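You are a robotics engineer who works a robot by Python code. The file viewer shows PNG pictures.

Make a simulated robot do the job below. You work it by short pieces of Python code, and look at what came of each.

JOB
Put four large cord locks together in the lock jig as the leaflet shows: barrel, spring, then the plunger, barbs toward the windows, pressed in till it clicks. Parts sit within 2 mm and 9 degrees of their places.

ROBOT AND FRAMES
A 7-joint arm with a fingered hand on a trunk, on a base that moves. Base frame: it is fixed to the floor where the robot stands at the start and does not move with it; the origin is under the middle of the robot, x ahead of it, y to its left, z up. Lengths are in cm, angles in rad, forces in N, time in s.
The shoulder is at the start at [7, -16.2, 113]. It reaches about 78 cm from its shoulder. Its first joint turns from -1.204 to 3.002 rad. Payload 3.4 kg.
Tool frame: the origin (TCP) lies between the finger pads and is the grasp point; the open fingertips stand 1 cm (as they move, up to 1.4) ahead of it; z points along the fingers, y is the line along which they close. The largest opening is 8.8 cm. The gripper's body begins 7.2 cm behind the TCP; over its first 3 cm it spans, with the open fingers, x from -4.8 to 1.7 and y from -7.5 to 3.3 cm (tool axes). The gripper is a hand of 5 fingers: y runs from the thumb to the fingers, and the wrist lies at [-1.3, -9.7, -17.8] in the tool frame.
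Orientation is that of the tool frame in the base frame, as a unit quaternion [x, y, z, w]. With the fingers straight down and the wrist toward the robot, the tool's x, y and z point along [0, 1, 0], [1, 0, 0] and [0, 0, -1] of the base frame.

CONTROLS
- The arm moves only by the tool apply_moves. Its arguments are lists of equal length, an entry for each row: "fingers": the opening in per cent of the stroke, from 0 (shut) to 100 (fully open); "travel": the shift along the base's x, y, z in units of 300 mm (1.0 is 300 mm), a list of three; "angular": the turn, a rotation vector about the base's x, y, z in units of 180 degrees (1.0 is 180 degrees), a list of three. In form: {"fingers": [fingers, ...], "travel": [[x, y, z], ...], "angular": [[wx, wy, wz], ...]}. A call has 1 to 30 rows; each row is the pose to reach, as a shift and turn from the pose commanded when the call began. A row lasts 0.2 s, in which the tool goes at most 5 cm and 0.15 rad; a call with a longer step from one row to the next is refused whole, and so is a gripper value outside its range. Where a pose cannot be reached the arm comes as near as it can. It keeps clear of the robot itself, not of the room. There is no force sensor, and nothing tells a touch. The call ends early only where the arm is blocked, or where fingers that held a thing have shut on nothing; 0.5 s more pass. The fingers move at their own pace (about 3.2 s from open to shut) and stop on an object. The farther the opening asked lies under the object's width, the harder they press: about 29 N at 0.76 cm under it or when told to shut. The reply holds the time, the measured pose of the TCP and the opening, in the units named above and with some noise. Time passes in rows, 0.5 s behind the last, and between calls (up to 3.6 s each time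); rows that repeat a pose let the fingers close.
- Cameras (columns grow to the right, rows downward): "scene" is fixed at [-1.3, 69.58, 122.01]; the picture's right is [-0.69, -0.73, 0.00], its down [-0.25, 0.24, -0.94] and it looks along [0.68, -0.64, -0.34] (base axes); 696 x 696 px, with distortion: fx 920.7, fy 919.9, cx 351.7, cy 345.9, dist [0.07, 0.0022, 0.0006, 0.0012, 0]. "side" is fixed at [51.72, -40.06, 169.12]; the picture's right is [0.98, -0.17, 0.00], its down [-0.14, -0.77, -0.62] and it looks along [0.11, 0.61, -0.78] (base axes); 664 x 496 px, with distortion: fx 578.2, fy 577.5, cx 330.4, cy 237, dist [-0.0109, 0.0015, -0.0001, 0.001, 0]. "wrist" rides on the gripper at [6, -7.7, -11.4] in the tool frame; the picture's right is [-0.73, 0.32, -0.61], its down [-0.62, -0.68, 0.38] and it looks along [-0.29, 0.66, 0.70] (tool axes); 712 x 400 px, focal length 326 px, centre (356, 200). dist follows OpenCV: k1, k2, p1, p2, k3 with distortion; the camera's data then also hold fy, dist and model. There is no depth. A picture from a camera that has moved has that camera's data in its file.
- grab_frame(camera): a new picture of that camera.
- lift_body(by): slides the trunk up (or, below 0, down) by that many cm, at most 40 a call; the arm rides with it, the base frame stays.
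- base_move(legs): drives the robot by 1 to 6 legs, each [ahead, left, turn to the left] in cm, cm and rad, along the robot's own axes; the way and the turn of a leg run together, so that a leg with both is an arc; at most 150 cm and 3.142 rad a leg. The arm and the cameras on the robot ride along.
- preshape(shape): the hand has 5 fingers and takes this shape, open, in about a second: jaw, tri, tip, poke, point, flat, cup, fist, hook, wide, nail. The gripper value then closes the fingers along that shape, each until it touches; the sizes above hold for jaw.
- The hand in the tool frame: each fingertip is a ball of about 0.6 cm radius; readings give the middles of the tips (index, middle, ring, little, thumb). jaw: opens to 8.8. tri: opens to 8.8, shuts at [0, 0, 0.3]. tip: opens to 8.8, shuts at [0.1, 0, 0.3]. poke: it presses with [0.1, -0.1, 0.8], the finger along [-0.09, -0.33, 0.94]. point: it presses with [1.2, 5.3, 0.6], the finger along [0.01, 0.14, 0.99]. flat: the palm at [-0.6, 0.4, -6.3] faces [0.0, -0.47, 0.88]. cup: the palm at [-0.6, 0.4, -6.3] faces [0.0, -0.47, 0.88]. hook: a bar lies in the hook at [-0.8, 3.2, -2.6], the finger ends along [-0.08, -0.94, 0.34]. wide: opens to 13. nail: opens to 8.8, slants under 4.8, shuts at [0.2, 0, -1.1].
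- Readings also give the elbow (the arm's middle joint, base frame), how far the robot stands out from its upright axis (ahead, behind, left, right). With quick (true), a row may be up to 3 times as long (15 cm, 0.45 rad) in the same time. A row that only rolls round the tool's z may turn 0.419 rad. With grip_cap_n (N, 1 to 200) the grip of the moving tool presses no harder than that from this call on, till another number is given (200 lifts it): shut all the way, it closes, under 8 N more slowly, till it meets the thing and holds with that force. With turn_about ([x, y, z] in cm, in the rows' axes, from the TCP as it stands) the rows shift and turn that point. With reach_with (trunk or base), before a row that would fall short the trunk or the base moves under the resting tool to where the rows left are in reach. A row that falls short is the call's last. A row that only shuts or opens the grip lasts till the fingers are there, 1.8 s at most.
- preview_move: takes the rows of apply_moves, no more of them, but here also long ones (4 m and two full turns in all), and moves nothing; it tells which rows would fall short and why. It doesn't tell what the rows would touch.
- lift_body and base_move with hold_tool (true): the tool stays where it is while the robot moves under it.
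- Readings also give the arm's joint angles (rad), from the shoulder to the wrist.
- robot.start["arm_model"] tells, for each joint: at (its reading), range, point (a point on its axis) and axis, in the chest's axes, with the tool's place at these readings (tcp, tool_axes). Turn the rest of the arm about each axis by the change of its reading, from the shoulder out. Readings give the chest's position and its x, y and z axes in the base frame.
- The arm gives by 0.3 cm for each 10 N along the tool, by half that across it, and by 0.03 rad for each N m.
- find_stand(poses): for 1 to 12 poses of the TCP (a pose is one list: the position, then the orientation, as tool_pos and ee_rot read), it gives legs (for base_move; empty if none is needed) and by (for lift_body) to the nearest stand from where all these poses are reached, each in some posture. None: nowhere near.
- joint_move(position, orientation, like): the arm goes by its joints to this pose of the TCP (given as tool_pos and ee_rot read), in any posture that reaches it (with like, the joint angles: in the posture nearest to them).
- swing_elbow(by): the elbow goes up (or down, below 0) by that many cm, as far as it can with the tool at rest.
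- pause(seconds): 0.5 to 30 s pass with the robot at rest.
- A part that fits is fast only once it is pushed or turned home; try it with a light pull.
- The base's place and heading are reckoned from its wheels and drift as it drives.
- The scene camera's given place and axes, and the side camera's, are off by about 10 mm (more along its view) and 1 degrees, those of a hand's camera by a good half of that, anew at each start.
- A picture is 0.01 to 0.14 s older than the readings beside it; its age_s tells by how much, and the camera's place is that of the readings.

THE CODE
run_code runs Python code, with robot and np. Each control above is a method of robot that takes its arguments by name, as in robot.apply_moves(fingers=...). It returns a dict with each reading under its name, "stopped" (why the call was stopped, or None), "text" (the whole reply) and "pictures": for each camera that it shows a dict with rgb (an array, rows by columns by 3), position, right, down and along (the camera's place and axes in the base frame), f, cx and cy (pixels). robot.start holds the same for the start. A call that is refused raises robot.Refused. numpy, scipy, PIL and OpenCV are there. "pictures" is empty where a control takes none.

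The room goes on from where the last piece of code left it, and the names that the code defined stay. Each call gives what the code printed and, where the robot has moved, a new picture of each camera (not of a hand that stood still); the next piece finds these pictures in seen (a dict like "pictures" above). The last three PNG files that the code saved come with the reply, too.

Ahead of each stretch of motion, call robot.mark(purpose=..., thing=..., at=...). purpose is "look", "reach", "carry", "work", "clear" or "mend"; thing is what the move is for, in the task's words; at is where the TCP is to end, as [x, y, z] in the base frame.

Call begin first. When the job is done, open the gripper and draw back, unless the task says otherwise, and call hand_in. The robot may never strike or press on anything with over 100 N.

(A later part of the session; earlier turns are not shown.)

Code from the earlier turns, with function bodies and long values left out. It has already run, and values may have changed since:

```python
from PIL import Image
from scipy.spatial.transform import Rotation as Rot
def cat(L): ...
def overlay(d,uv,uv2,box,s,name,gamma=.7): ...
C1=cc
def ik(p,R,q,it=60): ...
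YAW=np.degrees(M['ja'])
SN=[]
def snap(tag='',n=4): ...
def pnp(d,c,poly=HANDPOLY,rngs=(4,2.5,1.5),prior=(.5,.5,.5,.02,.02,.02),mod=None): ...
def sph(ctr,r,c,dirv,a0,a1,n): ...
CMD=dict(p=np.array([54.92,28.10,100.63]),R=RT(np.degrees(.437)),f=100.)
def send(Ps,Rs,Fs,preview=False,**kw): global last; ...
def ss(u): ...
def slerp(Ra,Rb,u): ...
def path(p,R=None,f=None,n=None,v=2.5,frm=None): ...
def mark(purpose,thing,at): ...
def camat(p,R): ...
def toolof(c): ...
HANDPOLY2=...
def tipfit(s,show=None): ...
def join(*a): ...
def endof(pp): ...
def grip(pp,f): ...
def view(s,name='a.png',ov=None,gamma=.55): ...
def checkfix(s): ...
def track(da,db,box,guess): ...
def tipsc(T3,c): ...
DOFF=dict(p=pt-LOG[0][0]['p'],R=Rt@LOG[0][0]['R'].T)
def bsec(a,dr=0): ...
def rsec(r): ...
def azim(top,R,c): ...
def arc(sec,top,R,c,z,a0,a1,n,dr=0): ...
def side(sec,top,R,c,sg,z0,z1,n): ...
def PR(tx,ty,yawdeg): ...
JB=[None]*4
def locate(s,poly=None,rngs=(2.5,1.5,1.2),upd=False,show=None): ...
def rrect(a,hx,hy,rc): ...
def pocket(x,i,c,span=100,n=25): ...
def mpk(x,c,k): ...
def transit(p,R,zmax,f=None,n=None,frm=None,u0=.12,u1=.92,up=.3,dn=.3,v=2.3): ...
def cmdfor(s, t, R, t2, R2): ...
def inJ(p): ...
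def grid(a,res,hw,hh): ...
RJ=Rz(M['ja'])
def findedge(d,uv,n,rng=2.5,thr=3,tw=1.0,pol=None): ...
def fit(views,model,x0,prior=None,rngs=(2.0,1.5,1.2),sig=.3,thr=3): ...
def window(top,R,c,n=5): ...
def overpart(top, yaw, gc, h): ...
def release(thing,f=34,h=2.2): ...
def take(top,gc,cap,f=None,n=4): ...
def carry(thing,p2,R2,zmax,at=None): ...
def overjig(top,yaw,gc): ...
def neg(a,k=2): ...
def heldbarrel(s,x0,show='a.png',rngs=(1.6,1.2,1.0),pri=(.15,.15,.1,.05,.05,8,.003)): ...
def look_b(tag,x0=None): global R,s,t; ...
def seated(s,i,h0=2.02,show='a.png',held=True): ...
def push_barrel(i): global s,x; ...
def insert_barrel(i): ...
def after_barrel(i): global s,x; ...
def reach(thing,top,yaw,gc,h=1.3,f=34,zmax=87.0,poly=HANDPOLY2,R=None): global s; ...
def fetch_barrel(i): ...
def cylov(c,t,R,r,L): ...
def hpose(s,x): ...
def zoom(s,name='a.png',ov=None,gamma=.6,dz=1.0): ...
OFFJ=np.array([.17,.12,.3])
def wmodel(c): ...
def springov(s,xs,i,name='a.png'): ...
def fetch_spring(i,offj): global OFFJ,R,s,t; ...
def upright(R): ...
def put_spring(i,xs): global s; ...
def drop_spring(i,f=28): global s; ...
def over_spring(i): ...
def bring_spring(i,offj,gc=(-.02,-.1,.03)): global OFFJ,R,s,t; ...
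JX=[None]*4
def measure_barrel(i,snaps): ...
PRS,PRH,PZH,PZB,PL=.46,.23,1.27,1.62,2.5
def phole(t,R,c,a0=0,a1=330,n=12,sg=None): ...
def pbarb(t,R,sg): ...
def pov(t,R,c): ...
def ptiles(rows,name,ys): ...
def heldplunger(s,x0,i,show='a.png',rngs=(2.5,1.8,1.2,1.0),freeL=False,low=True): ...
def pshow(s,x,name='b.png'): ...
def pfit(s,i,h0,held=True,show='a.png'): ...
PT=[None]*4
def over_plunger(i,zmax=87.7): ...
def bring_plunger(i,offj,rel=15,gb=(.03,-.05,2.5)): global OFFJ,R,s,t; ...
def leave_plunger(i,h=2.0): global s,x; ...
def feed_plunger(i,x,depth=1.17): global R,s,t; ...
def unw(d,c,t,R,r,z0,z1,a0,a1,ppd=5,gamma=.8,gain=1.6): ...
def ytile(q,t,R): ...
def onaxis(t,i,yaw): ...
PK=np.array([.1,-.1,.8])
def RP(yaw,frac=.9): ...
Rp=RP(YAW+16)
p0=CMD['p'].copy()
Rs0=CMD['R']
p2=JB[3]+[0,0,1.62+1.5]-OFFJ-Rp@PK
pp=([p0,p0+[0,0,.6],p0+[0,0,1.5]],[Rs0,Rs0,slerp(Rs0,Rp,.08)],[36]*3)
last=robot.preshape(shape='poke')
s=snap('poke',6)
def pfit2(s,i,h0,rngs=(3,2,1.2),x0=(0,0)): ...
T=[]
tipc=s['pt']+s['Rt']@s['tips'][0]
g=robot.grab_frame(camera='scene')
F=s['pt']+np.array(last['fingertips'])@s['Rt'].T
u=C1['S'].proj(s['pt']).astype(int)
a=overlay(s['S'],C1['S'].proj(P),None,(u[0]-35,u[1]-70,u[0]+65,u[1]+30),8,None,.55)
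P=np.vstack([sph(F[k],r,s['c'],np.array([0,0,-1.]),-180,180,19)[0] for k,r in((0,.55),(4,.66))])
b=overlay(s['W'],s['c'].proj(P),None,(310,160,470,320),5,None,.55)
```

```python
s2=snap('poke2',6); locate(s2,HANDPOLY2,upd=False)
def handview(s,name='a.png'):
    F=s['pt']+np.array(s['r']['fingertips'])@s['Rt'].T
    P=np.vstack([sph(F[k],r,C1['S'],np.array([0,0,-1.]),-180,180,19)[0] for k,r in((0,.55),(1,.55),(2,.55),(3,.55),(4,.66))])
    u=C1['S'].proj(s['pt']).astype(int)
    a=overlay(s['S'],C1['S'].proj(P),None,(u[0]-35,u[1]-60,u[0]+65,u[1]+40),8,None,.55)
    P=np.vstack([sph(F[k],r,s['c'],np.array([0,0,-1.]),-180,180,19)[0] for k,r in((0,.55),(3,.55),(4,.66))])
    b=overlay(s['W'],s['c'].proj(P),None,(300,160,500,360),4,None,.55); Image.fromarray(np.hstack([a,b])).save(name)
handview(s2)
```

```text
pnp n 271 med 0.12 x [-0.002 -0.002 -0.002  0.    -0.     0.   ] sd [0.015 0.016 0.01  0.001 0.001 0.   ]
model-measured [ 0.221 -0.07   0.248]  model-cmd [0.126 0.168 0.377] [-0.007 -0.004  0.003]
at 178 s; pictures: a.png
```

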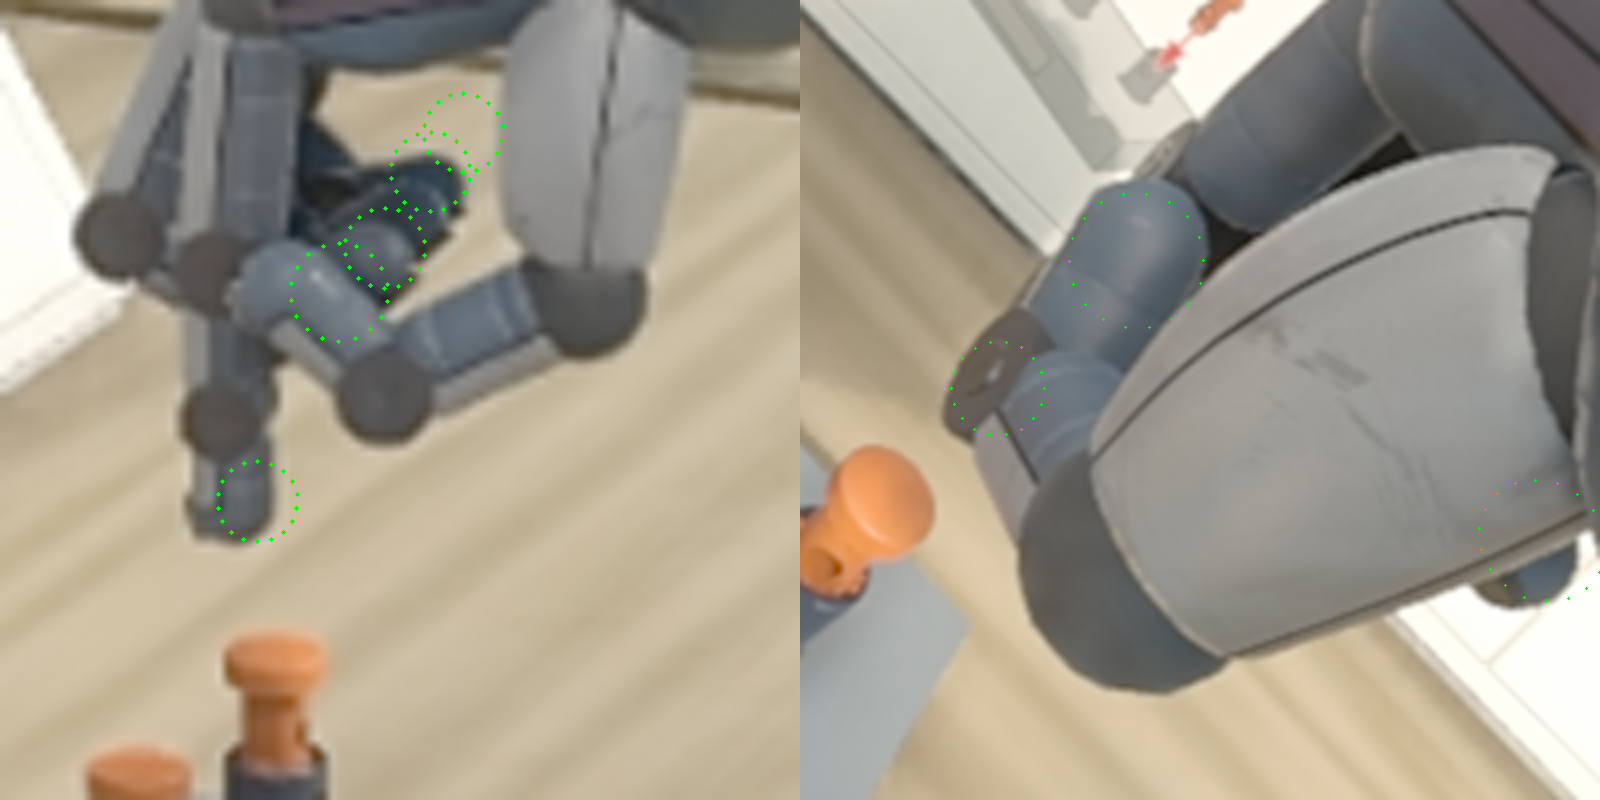

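```python
s=s2; CMD['f']=100.
TOFF=np.array([-.05,0,.03]); RTIP=.55
tipc=s['pt']+s['Rt']@(s['tips'][0]+TOFF)
tgt=np.r_[(JB[3][:2]+PT[3][:2])/2,PT[3][2]+RTIP+.3]-RJ@[.05,0,0]
pp=path(CMD['p']+tgt-tipc,n=3); mark('reach','fourth plunger',pp[0][-1]); r=send(*pp); print(r['fingertips'])
s=snap('pokeOver3',6); locate(s,HANDPOLY2,upd=True,rngs=(4,2.5,1.5,1.2)); handview(s)
tipc=s['pt']+s['Rt']@(s['tips'][0]+TOFF); print('tip centre - bore',RJ.T@(tipc-JB[3]))
P=sph(tipc,.54,C1['S'],np.array([0,0,-1.]),-90,90,13)[0]
zoom(s,'b.png',[(C1['S'].proj(np.vstack([P,PT[3]])),None),(s['c'].proj(np.vstack([tipc,PT[3]])),None)],dz=1.6,gamma=.7)
```

```text
t 178.9 rows 3 pos [69.27, 4.39, 86.63] err [-0.184  0.129 -0.085] rot err [-0.006  0.002  0.003] gap 0.0 tips [0.17, -0.06, 0.21] [0.5, -0.3, -3.4] stopped None
[[0.17, -0.06, 0.21], [-0.76, -0.3, -3.84], [-2.09, -0.59, -4.62], [-3.04, -0.74, -5.19], [0.5, -0.3, -3.4]]
pnp n 259 med 0.126 x [-0.013 -0.    -0.012  0.002  0.002 -0.001] sd [0.014 0.016 0.009 0.001 0.001 0.   ]
model-measured [0.269 0.037 0.423]  model-cmd [0.085 0.166 0.338] [-0.007 -0.001  0.003]
tip centre - bore [-0.384 -0.078  2.407]
at 179 s; pictures: scene, wrist, side, a.png, b.png
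```

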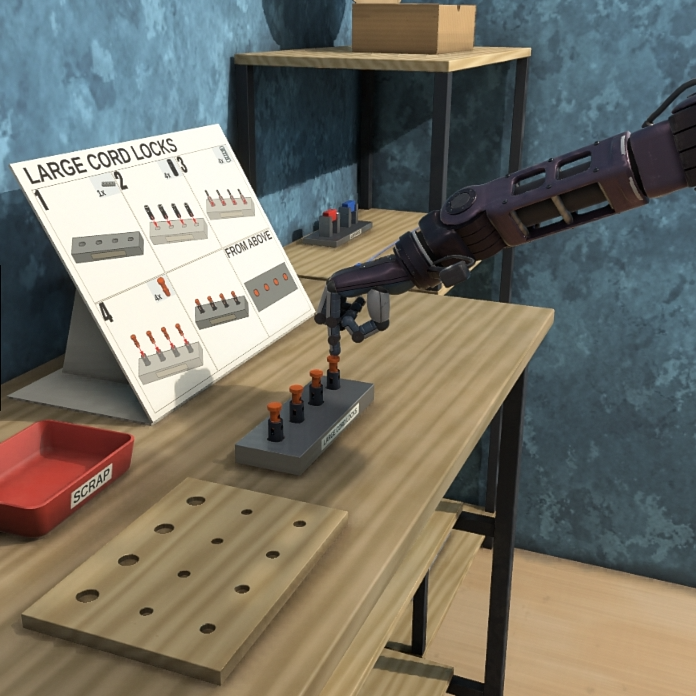

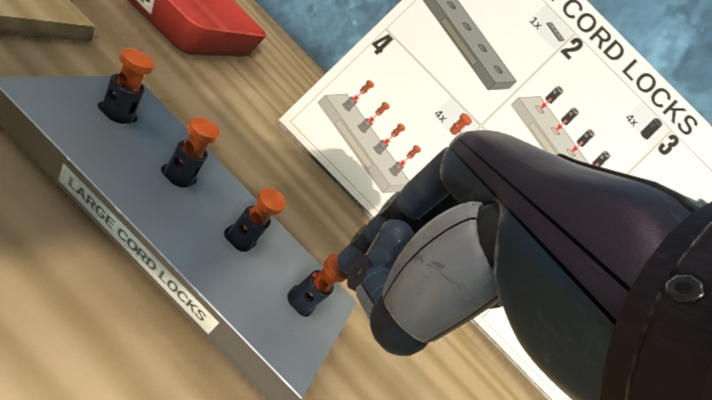

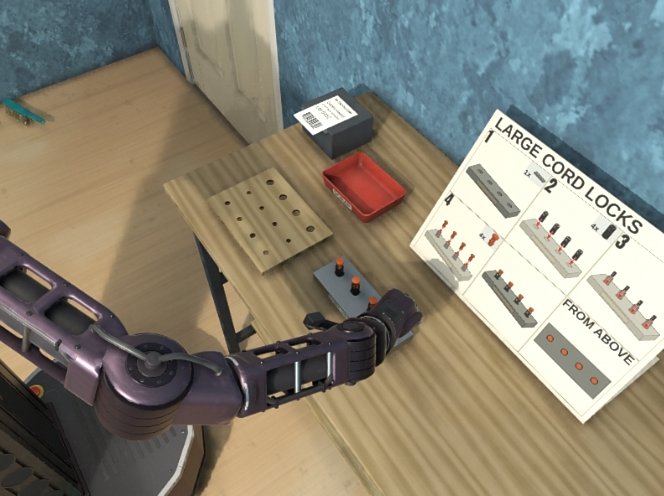

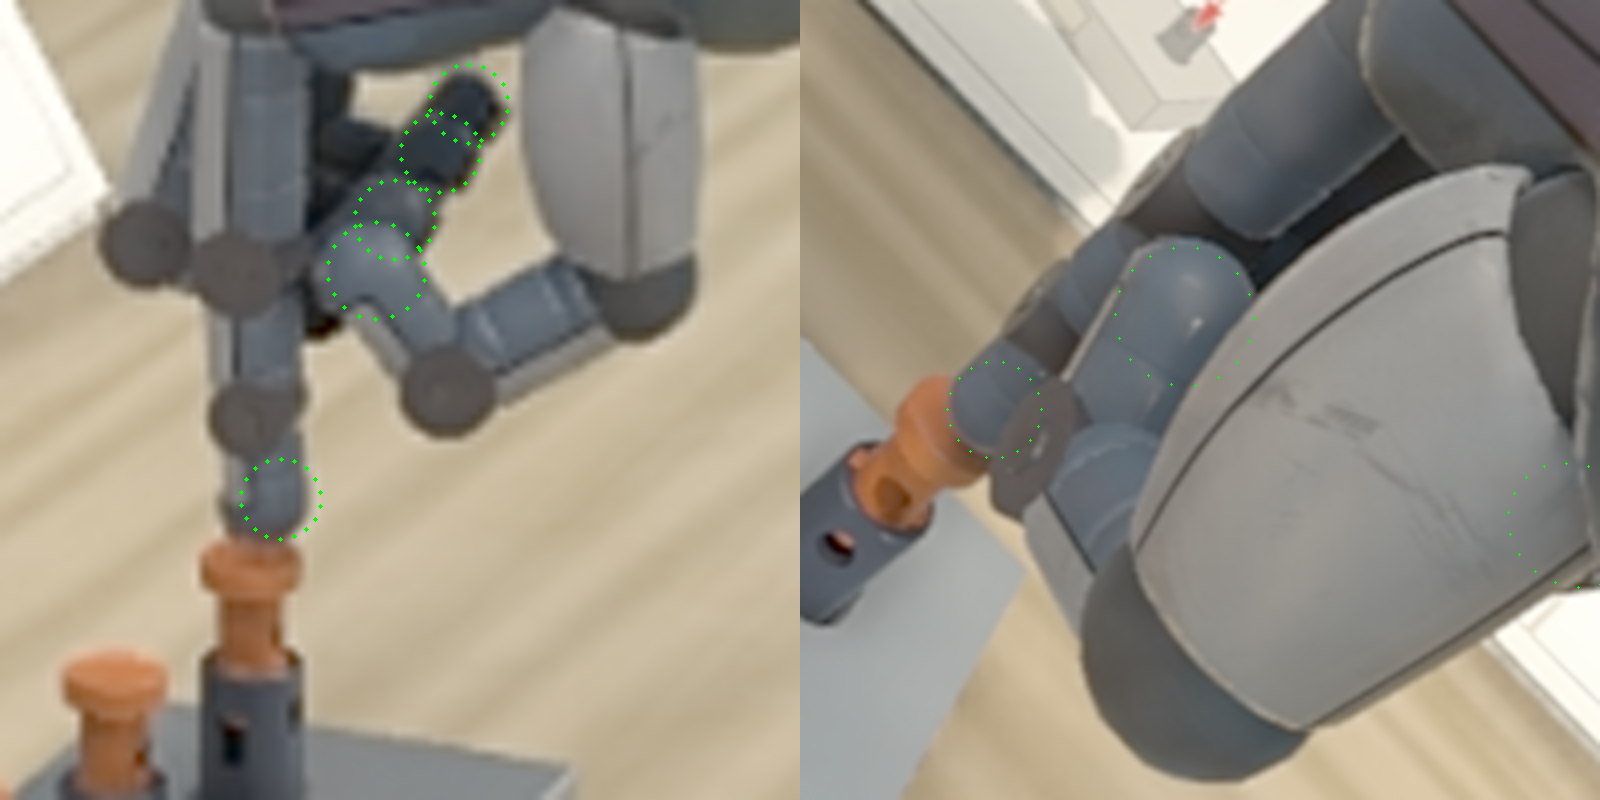

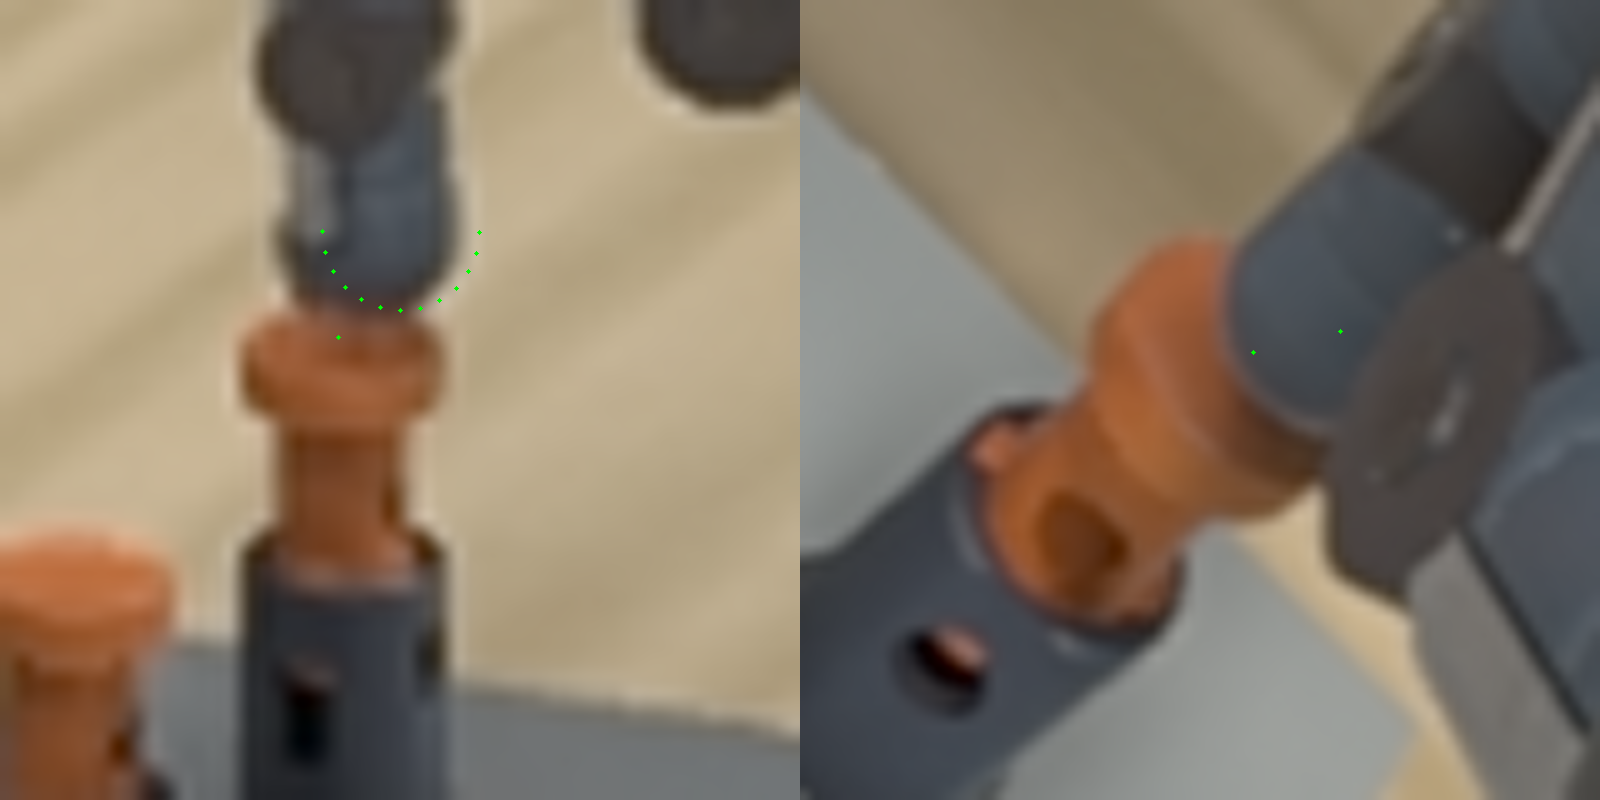

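```python
def pokefit(s,show='a.png',down=True):
    t0=s['pt']+s['Rt']@s['tips'][0]; dn=np.array([0,0,-1.]); bk=-RJ[:,0]
    def mt(x,c,k):
        a=t0+s['Rt']@x[:3]
        if k=='S': return cat([sph(a,x[3],c,bk+dn*.5,-30,30,9)])
        return cat([sph(a,x[3],c,dn+RJ[:,1]*.25,-55,55,14)])
    V=[(s['S'],C1['S'],'S'),(s['W'],s['c'],'W')]
    x,sd,E=fit(V,mt,[-.05,.12,.03,.55],[.15,.15,.15,.01],rngs=(3,2,1.2)); tc=t0+s['Rt']@x[:3]
    print('tip',x,sd,'in tool',s['tips'][0]+x[:3])
    zoom(s,show,[(c.proj(mt(x,c,k)[0]),e[0][e[2]]) for (d,c,k),e in zip(V,E)],dz=1.9,gamma=.7); return tc
tc=pokefit(s); print(RJ.T@(tc-JB[3])); pfit2(s,2,1.6)
```

```text
tip [-0.073  0.149  0.13   0.566] [0.022 0.027 0.028 0.021] in tool [0.097 0.089 0.34 ]
[-0.214 -0.047  2.354]
plunger 3 top over bore [ 0.003 -0.082  1.579] [0.015 0.007 0.01 ]
at 179 s; pictures: a.png
```

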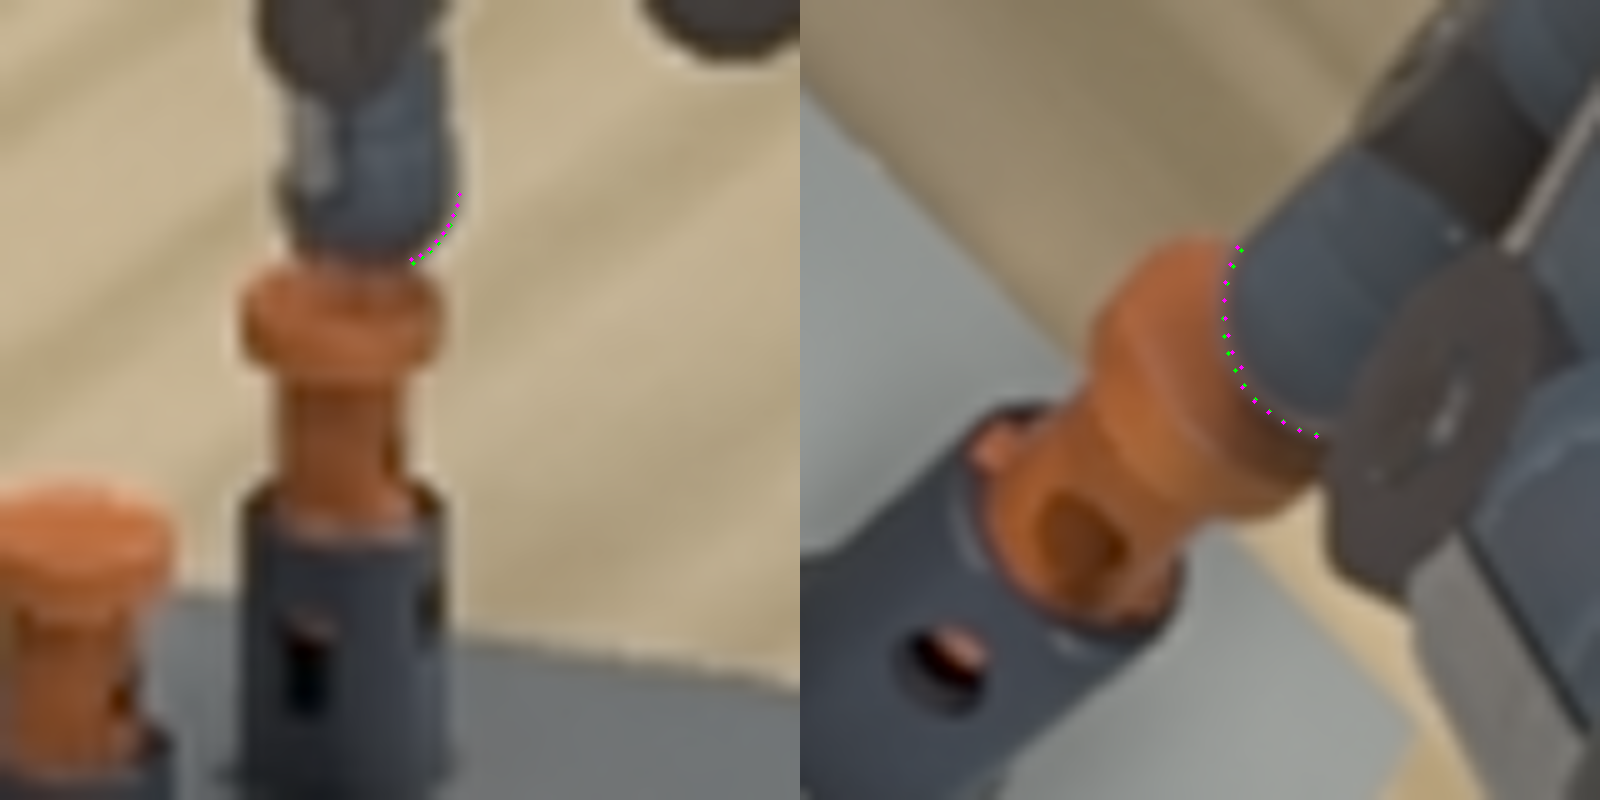

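```python
def press_rows(tc,i,hb,n=6):
    p1=CMD['p']+np.r_[(JB[i]+RJ@[-.02,.01,0]-tc)[:2],-.05]; p2=np.r_[p1[:2],CMD['p'][2]+JB[i][2]+hb+RTIP-tc[2]]
    a=path(p1,n=1); return join(a,path(p2,n=n,frm=endof(a)))
pp=press_rows(tc,3,.3); sOver=s; mark('work','fourth plunger',pp[0][-1]); r=send(*pp)
s=snap('press3',6); locate(s,HANDPOLY2,upd=False,rngs=(6,4,2.5,1.5,1.2),show='c.png'); handview(s); zoom(s,'b.png',dz=1.6,gamma=.7)
```

```text
t 180.8 rows 7 pos [69.5, 4.41, 85.79] err [-0.107  0.016  0.579] rot err [ 0.006 -0.001 -0.002] gap 0.0 tips [0.13, 0.14, 0.37] [0.5, -0.3, -3.4] stopped None
pnp n 173 med 0.108 x [ 1.012 -1.56   0.242  0.076  0.044  0.004] sd [0.028 0.027 0.013 0.001 0.002 0.001]
model-measured [0.384 0.28  0.254]  model-cmd [0.277 0.296 0.833] [-0.056  0.07  -0.016]
at 181 s; pictures: scene, wrist, side, c.png, a.png, b.png
```

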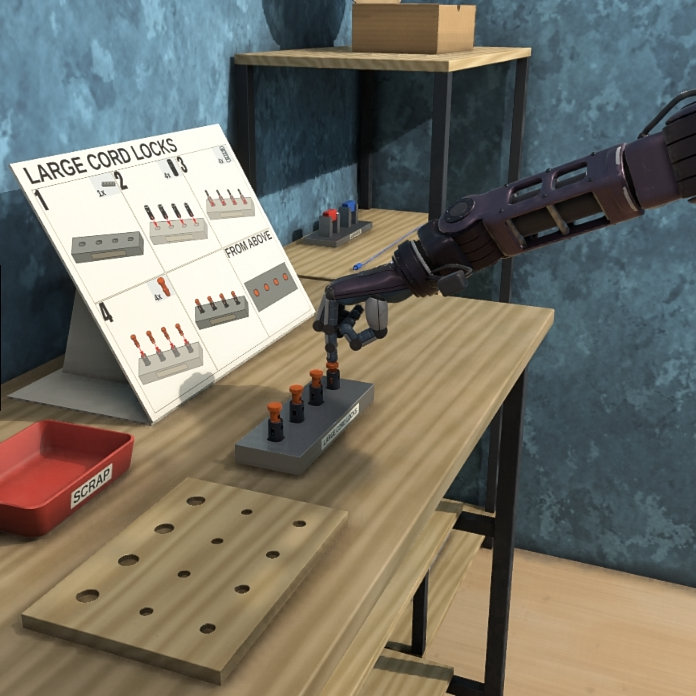

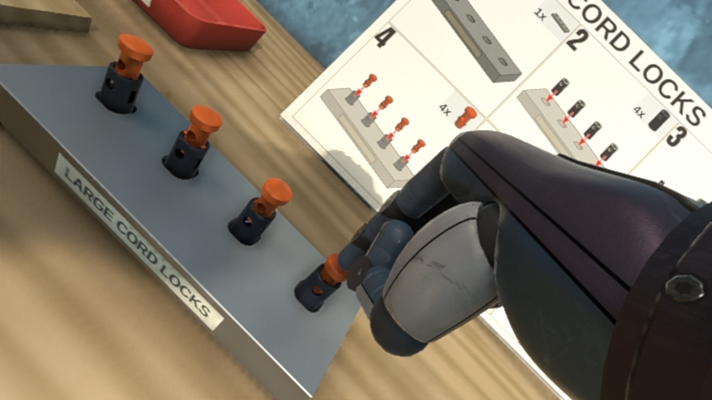

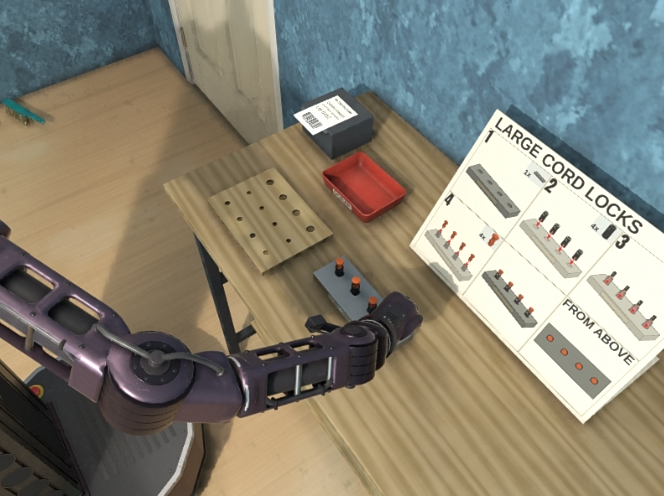

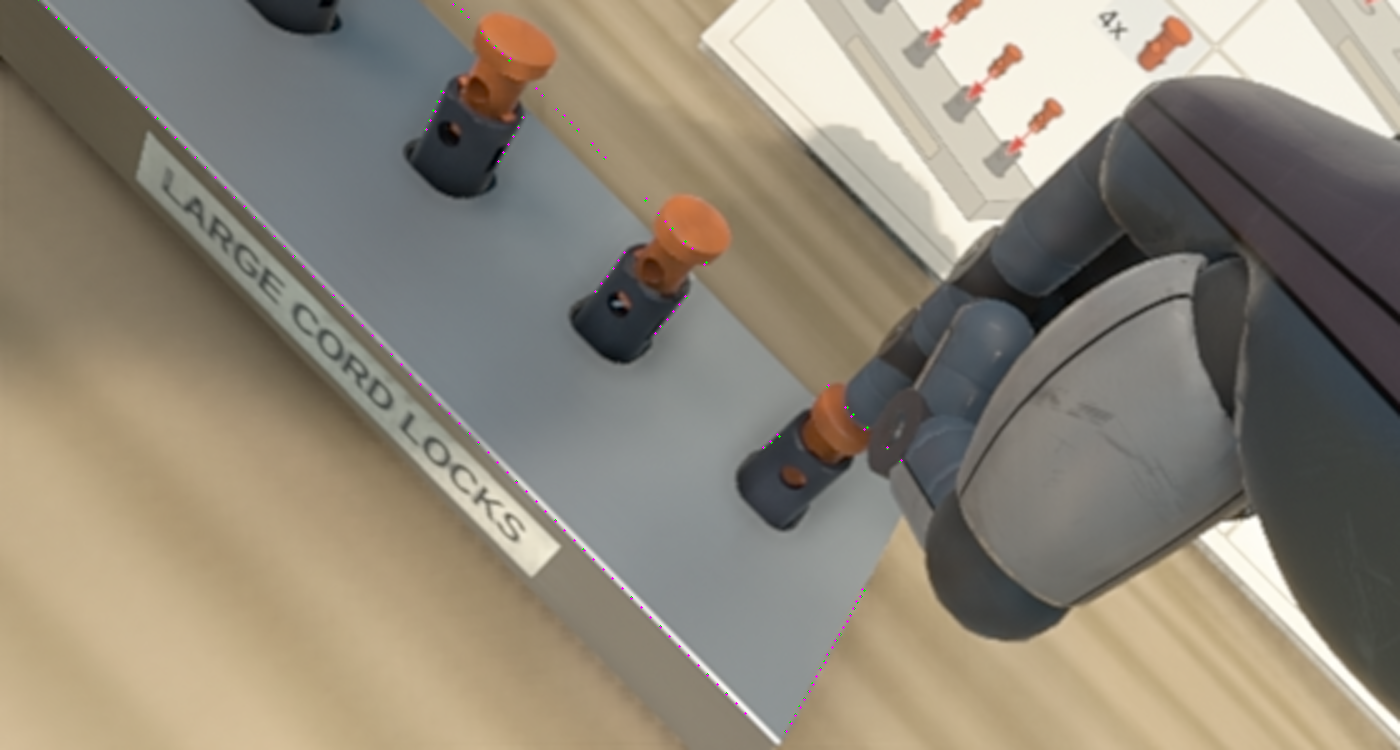

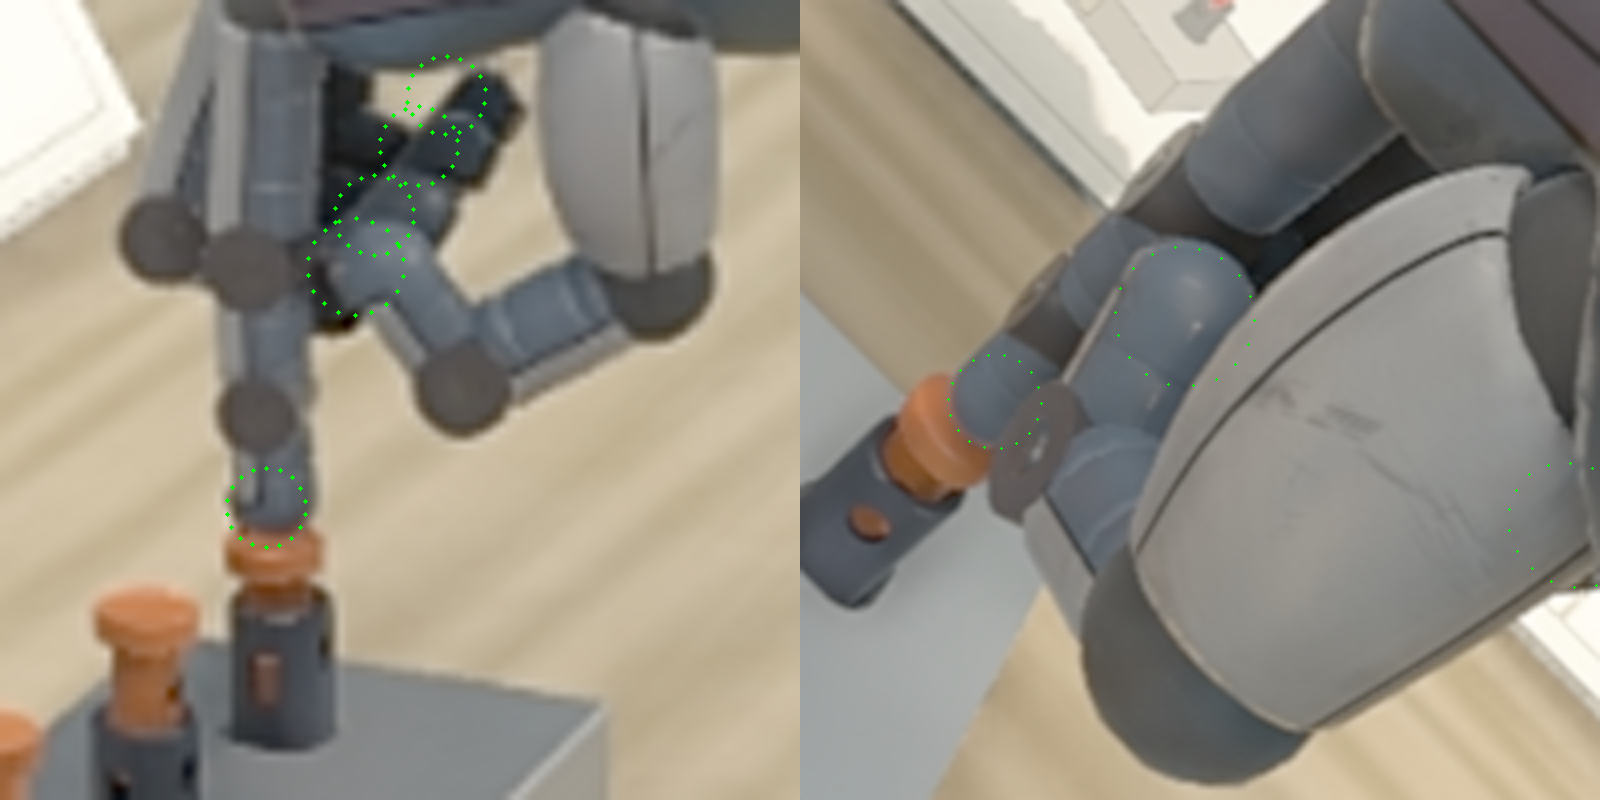

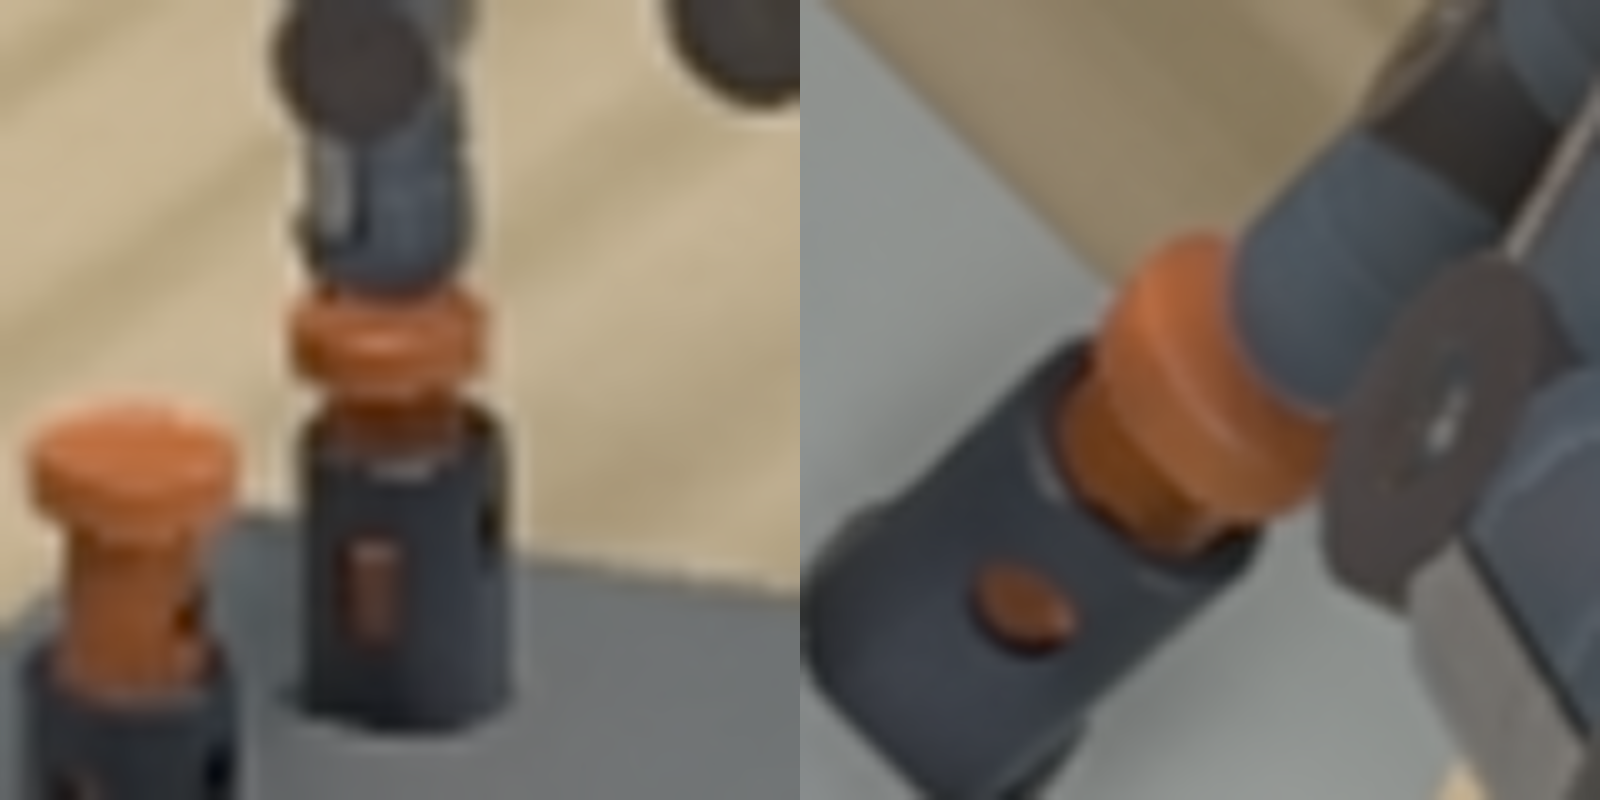

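```python
def locate_pressed(s,base):
    global DOFF
    keep=dict(DOFF); cm=s.setdefault('cmd',dict(CMD))
    DOFF.update(p=np.array(base)+[0,0,(s['p']-cm['p'])[2]-.05],R=s['R']@cm['R'].T); locate(s,HANDPOLY2,rngs=(4,2.5,1.5,1.2),show='c.png'); DOFF.update(keep)
locate_pressed(s,[.1,.12,.33])
def pfit3(s,i,h0,rngs=(3,2,1.2),x0=(0,0),show='a.png'):
    def mb(x,c,k):
        t=JB[i]+RJ@x[:3]; R=RJ@PR(-x[1]/2.4,x[0]/2.4,0)
        if k=='S': return cat([side(rsec(.7),t,R,c,1,.1,.3,3),side(rsec(.7),t,R,c,-1,.1,.3,3),arc(rsec(.68),t,R,c,.02,105,125,2),arc(rsec(.68),t,R,c,.02,235,255,2)])
        return cat([side(rsec(.7),t,R,c,-1,.1,.3,3),arc(rsec(.69),t,R,c,.04,225,260,6),arc(rsec(.69),t,R,c,.4,-90,-60,3),arc(rsec(.69),t,R,c,.4,60,90,3)])
    V=[(s['S'],C1['S'],'S'),(s['W'],s['c'],'W')]
    x,sd,E=fit(V,mb,[*x0,h0],[.1,.1,.5],rngs=rngs,thr=4); print('plunger',i+1,'top over bore',x,sd)
    zoom(s,show,[(c.proj(mb(x,c,k)[0]),e[0][e[2]]) for (d,c,k),e in zip(V,E)],dz=1.6,gamma=.6); return x
x=pfit3(s,3,.95,x0=(.08,0)); tc=pokefit(s,'b.png'); print(RJ.T@(tc-JB[3]))
```

```text
pnp n 267 med 0.12 x [ 0.048 -0.027 -0.01  -0.001 -0.002  0.002] sd [0.012 0.015 0.008 0.001 0.001 0.   ]
model-measured [0.251 0.095 0.361]  model-cmd [0.145 0.111 0.939] [ 0.005 -0.003 -0.001]
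plunger 4 top over bore [0.147 0.046 0.877] [0.016 0.007 0.014]
tip [-0.044  0.074  0.003  0.576] [0.028 0.033 0.027 0.028] in tool [0.086 0.214 0.373]
[ 0.141 -0.036  1.46 ]
at 181 s; pictures: c.png, a.png, b.png
```

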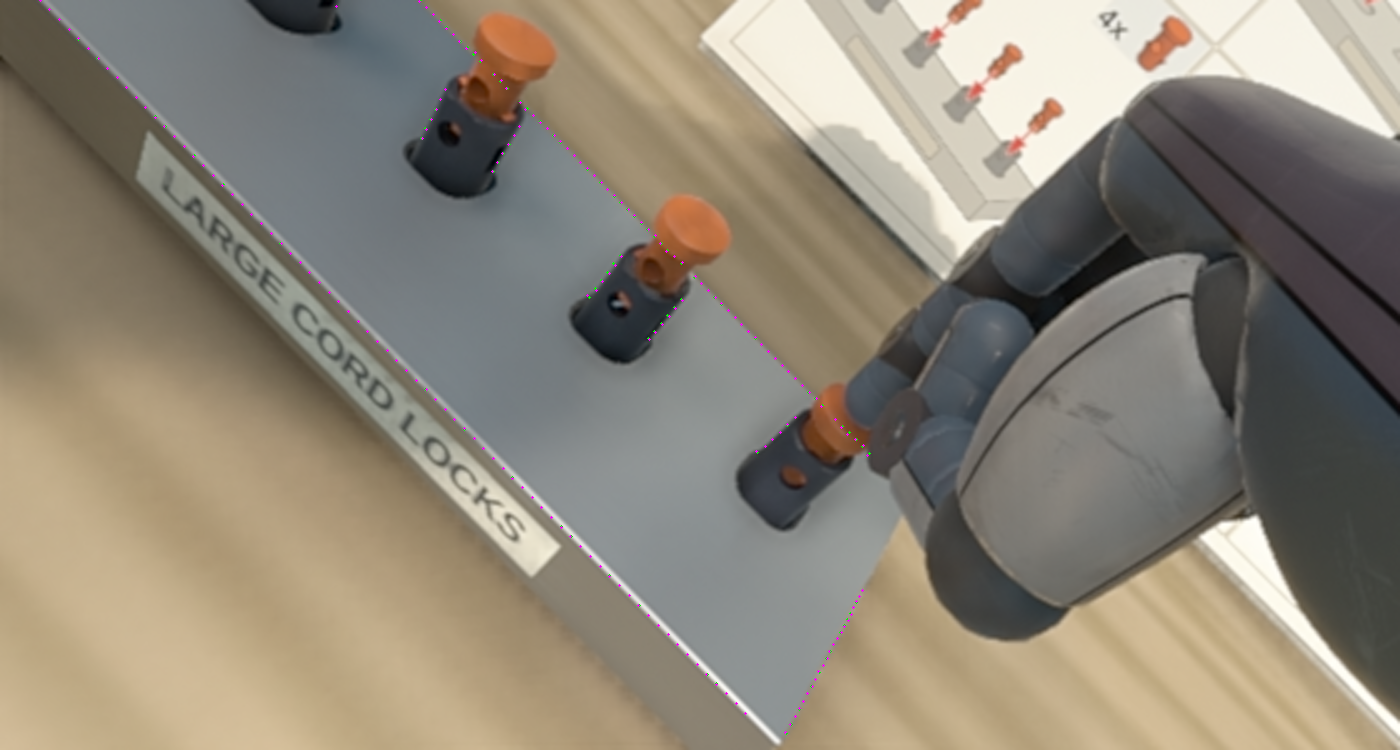

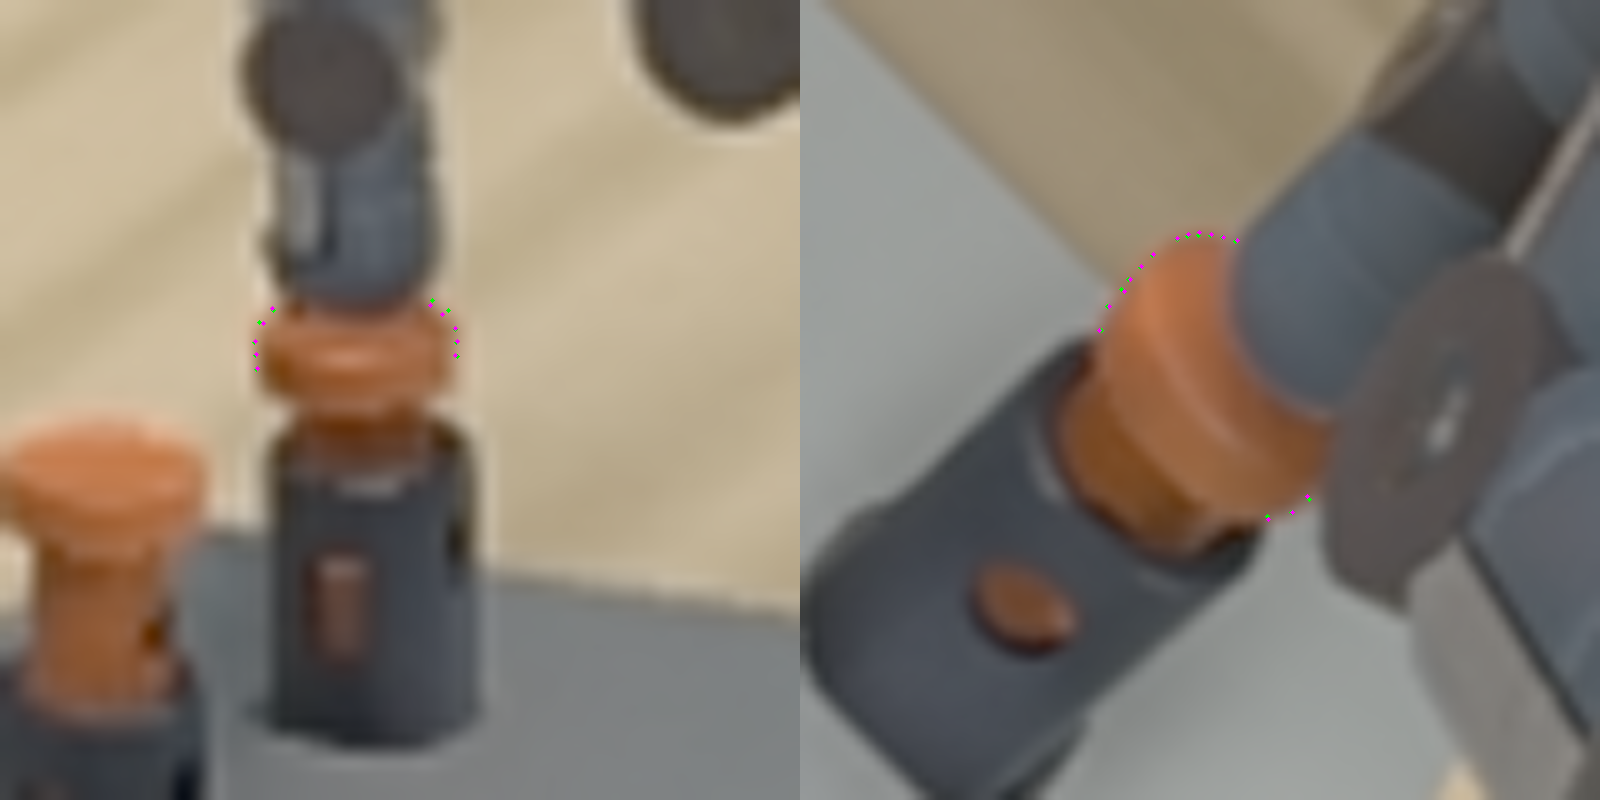

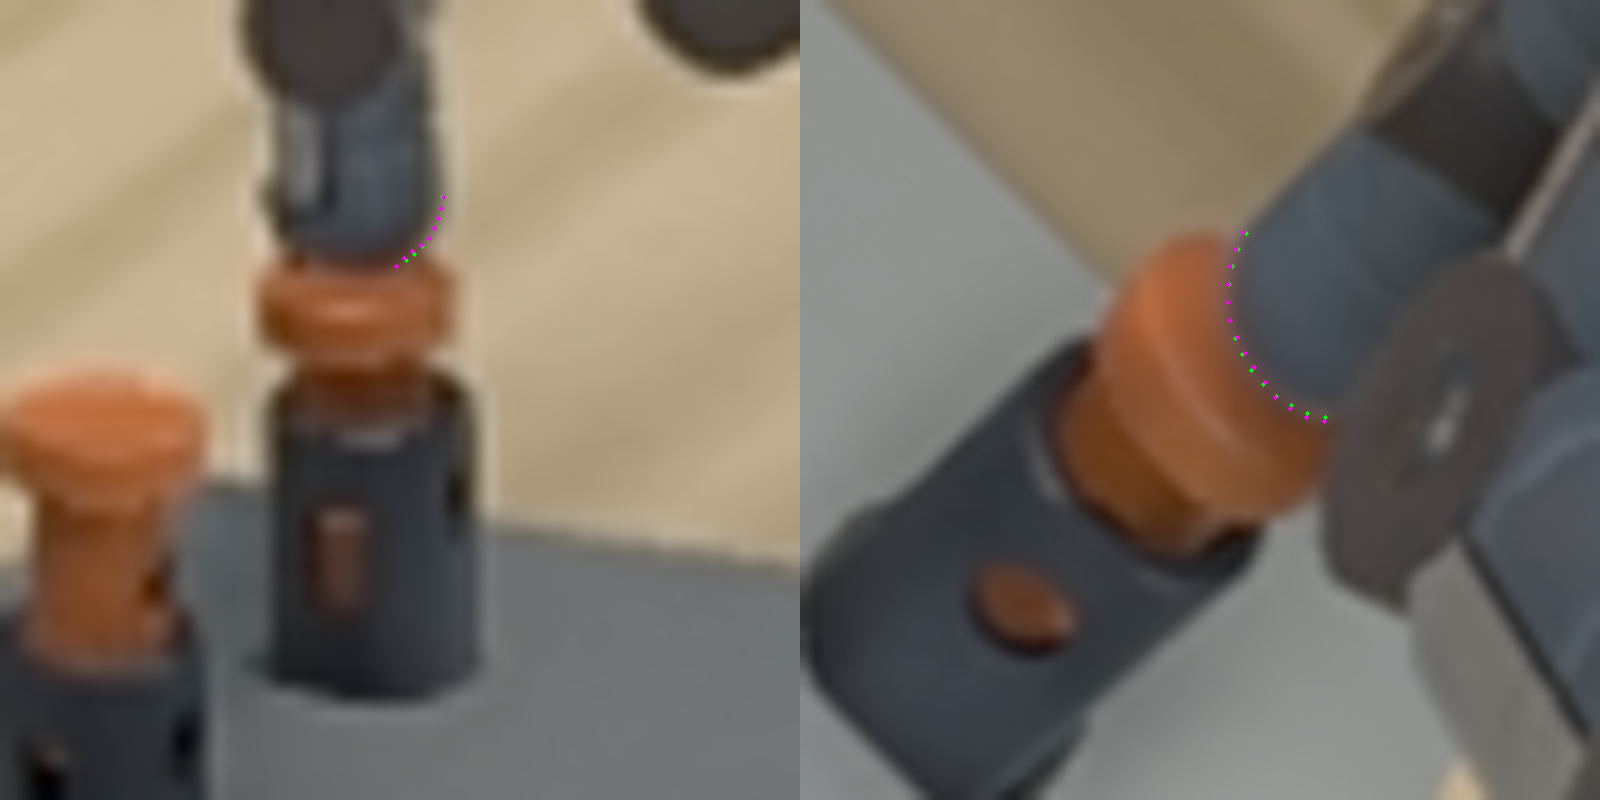

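```python
sP1=s
pp=path(CMD['p']+RJ@[-.12,-.02,0]+[0,0,-.4],n=3); mark('work','fourth plunger',pp[0][-1]); r=send(*pp)
s=snap('press3b',6); locate_pressed(s,[.1,.12,.33]); x=pfit3(s,3,.8,x0=(.05,0)); tc=pokefit(s,'b.png'); print(RJ.T@(tc-JB[3]))
```

```text
t 181.8 rows 3 pos [69.53, 4.39, 85.73] err [0.024 0.064 0.919] rot err [ 0.009 -0.002 -0.002] gap 0.0 tips [0.13, 0.14, 0.37] [0.5, -0.3, -3.4] stopped None
pnp n 251 med 0.12 x [-0.01  -0.03   0.014  0.001 -0.003  0.003] sd [0.014 0.015 0.009 0.001 0.001 0.   ]
model-measured [0.106 0.048 0.303]  model-cmd [0.13  0.112 1.222] [ 0.007 -0.005 -0.003]
plunger 4 top over bore [0.105 0.019 0.824] [0.016 0.006 0.015]
tip [-0.062  0.081  0.012  0.579] [0.027 0.033 0.029 0.028] in tool [0.068 0.221 0.382]
[ 0.024 -0.064  1.336]
at 182 s; pictures: scene, wrist, side, c.png, a.png, b.png
```

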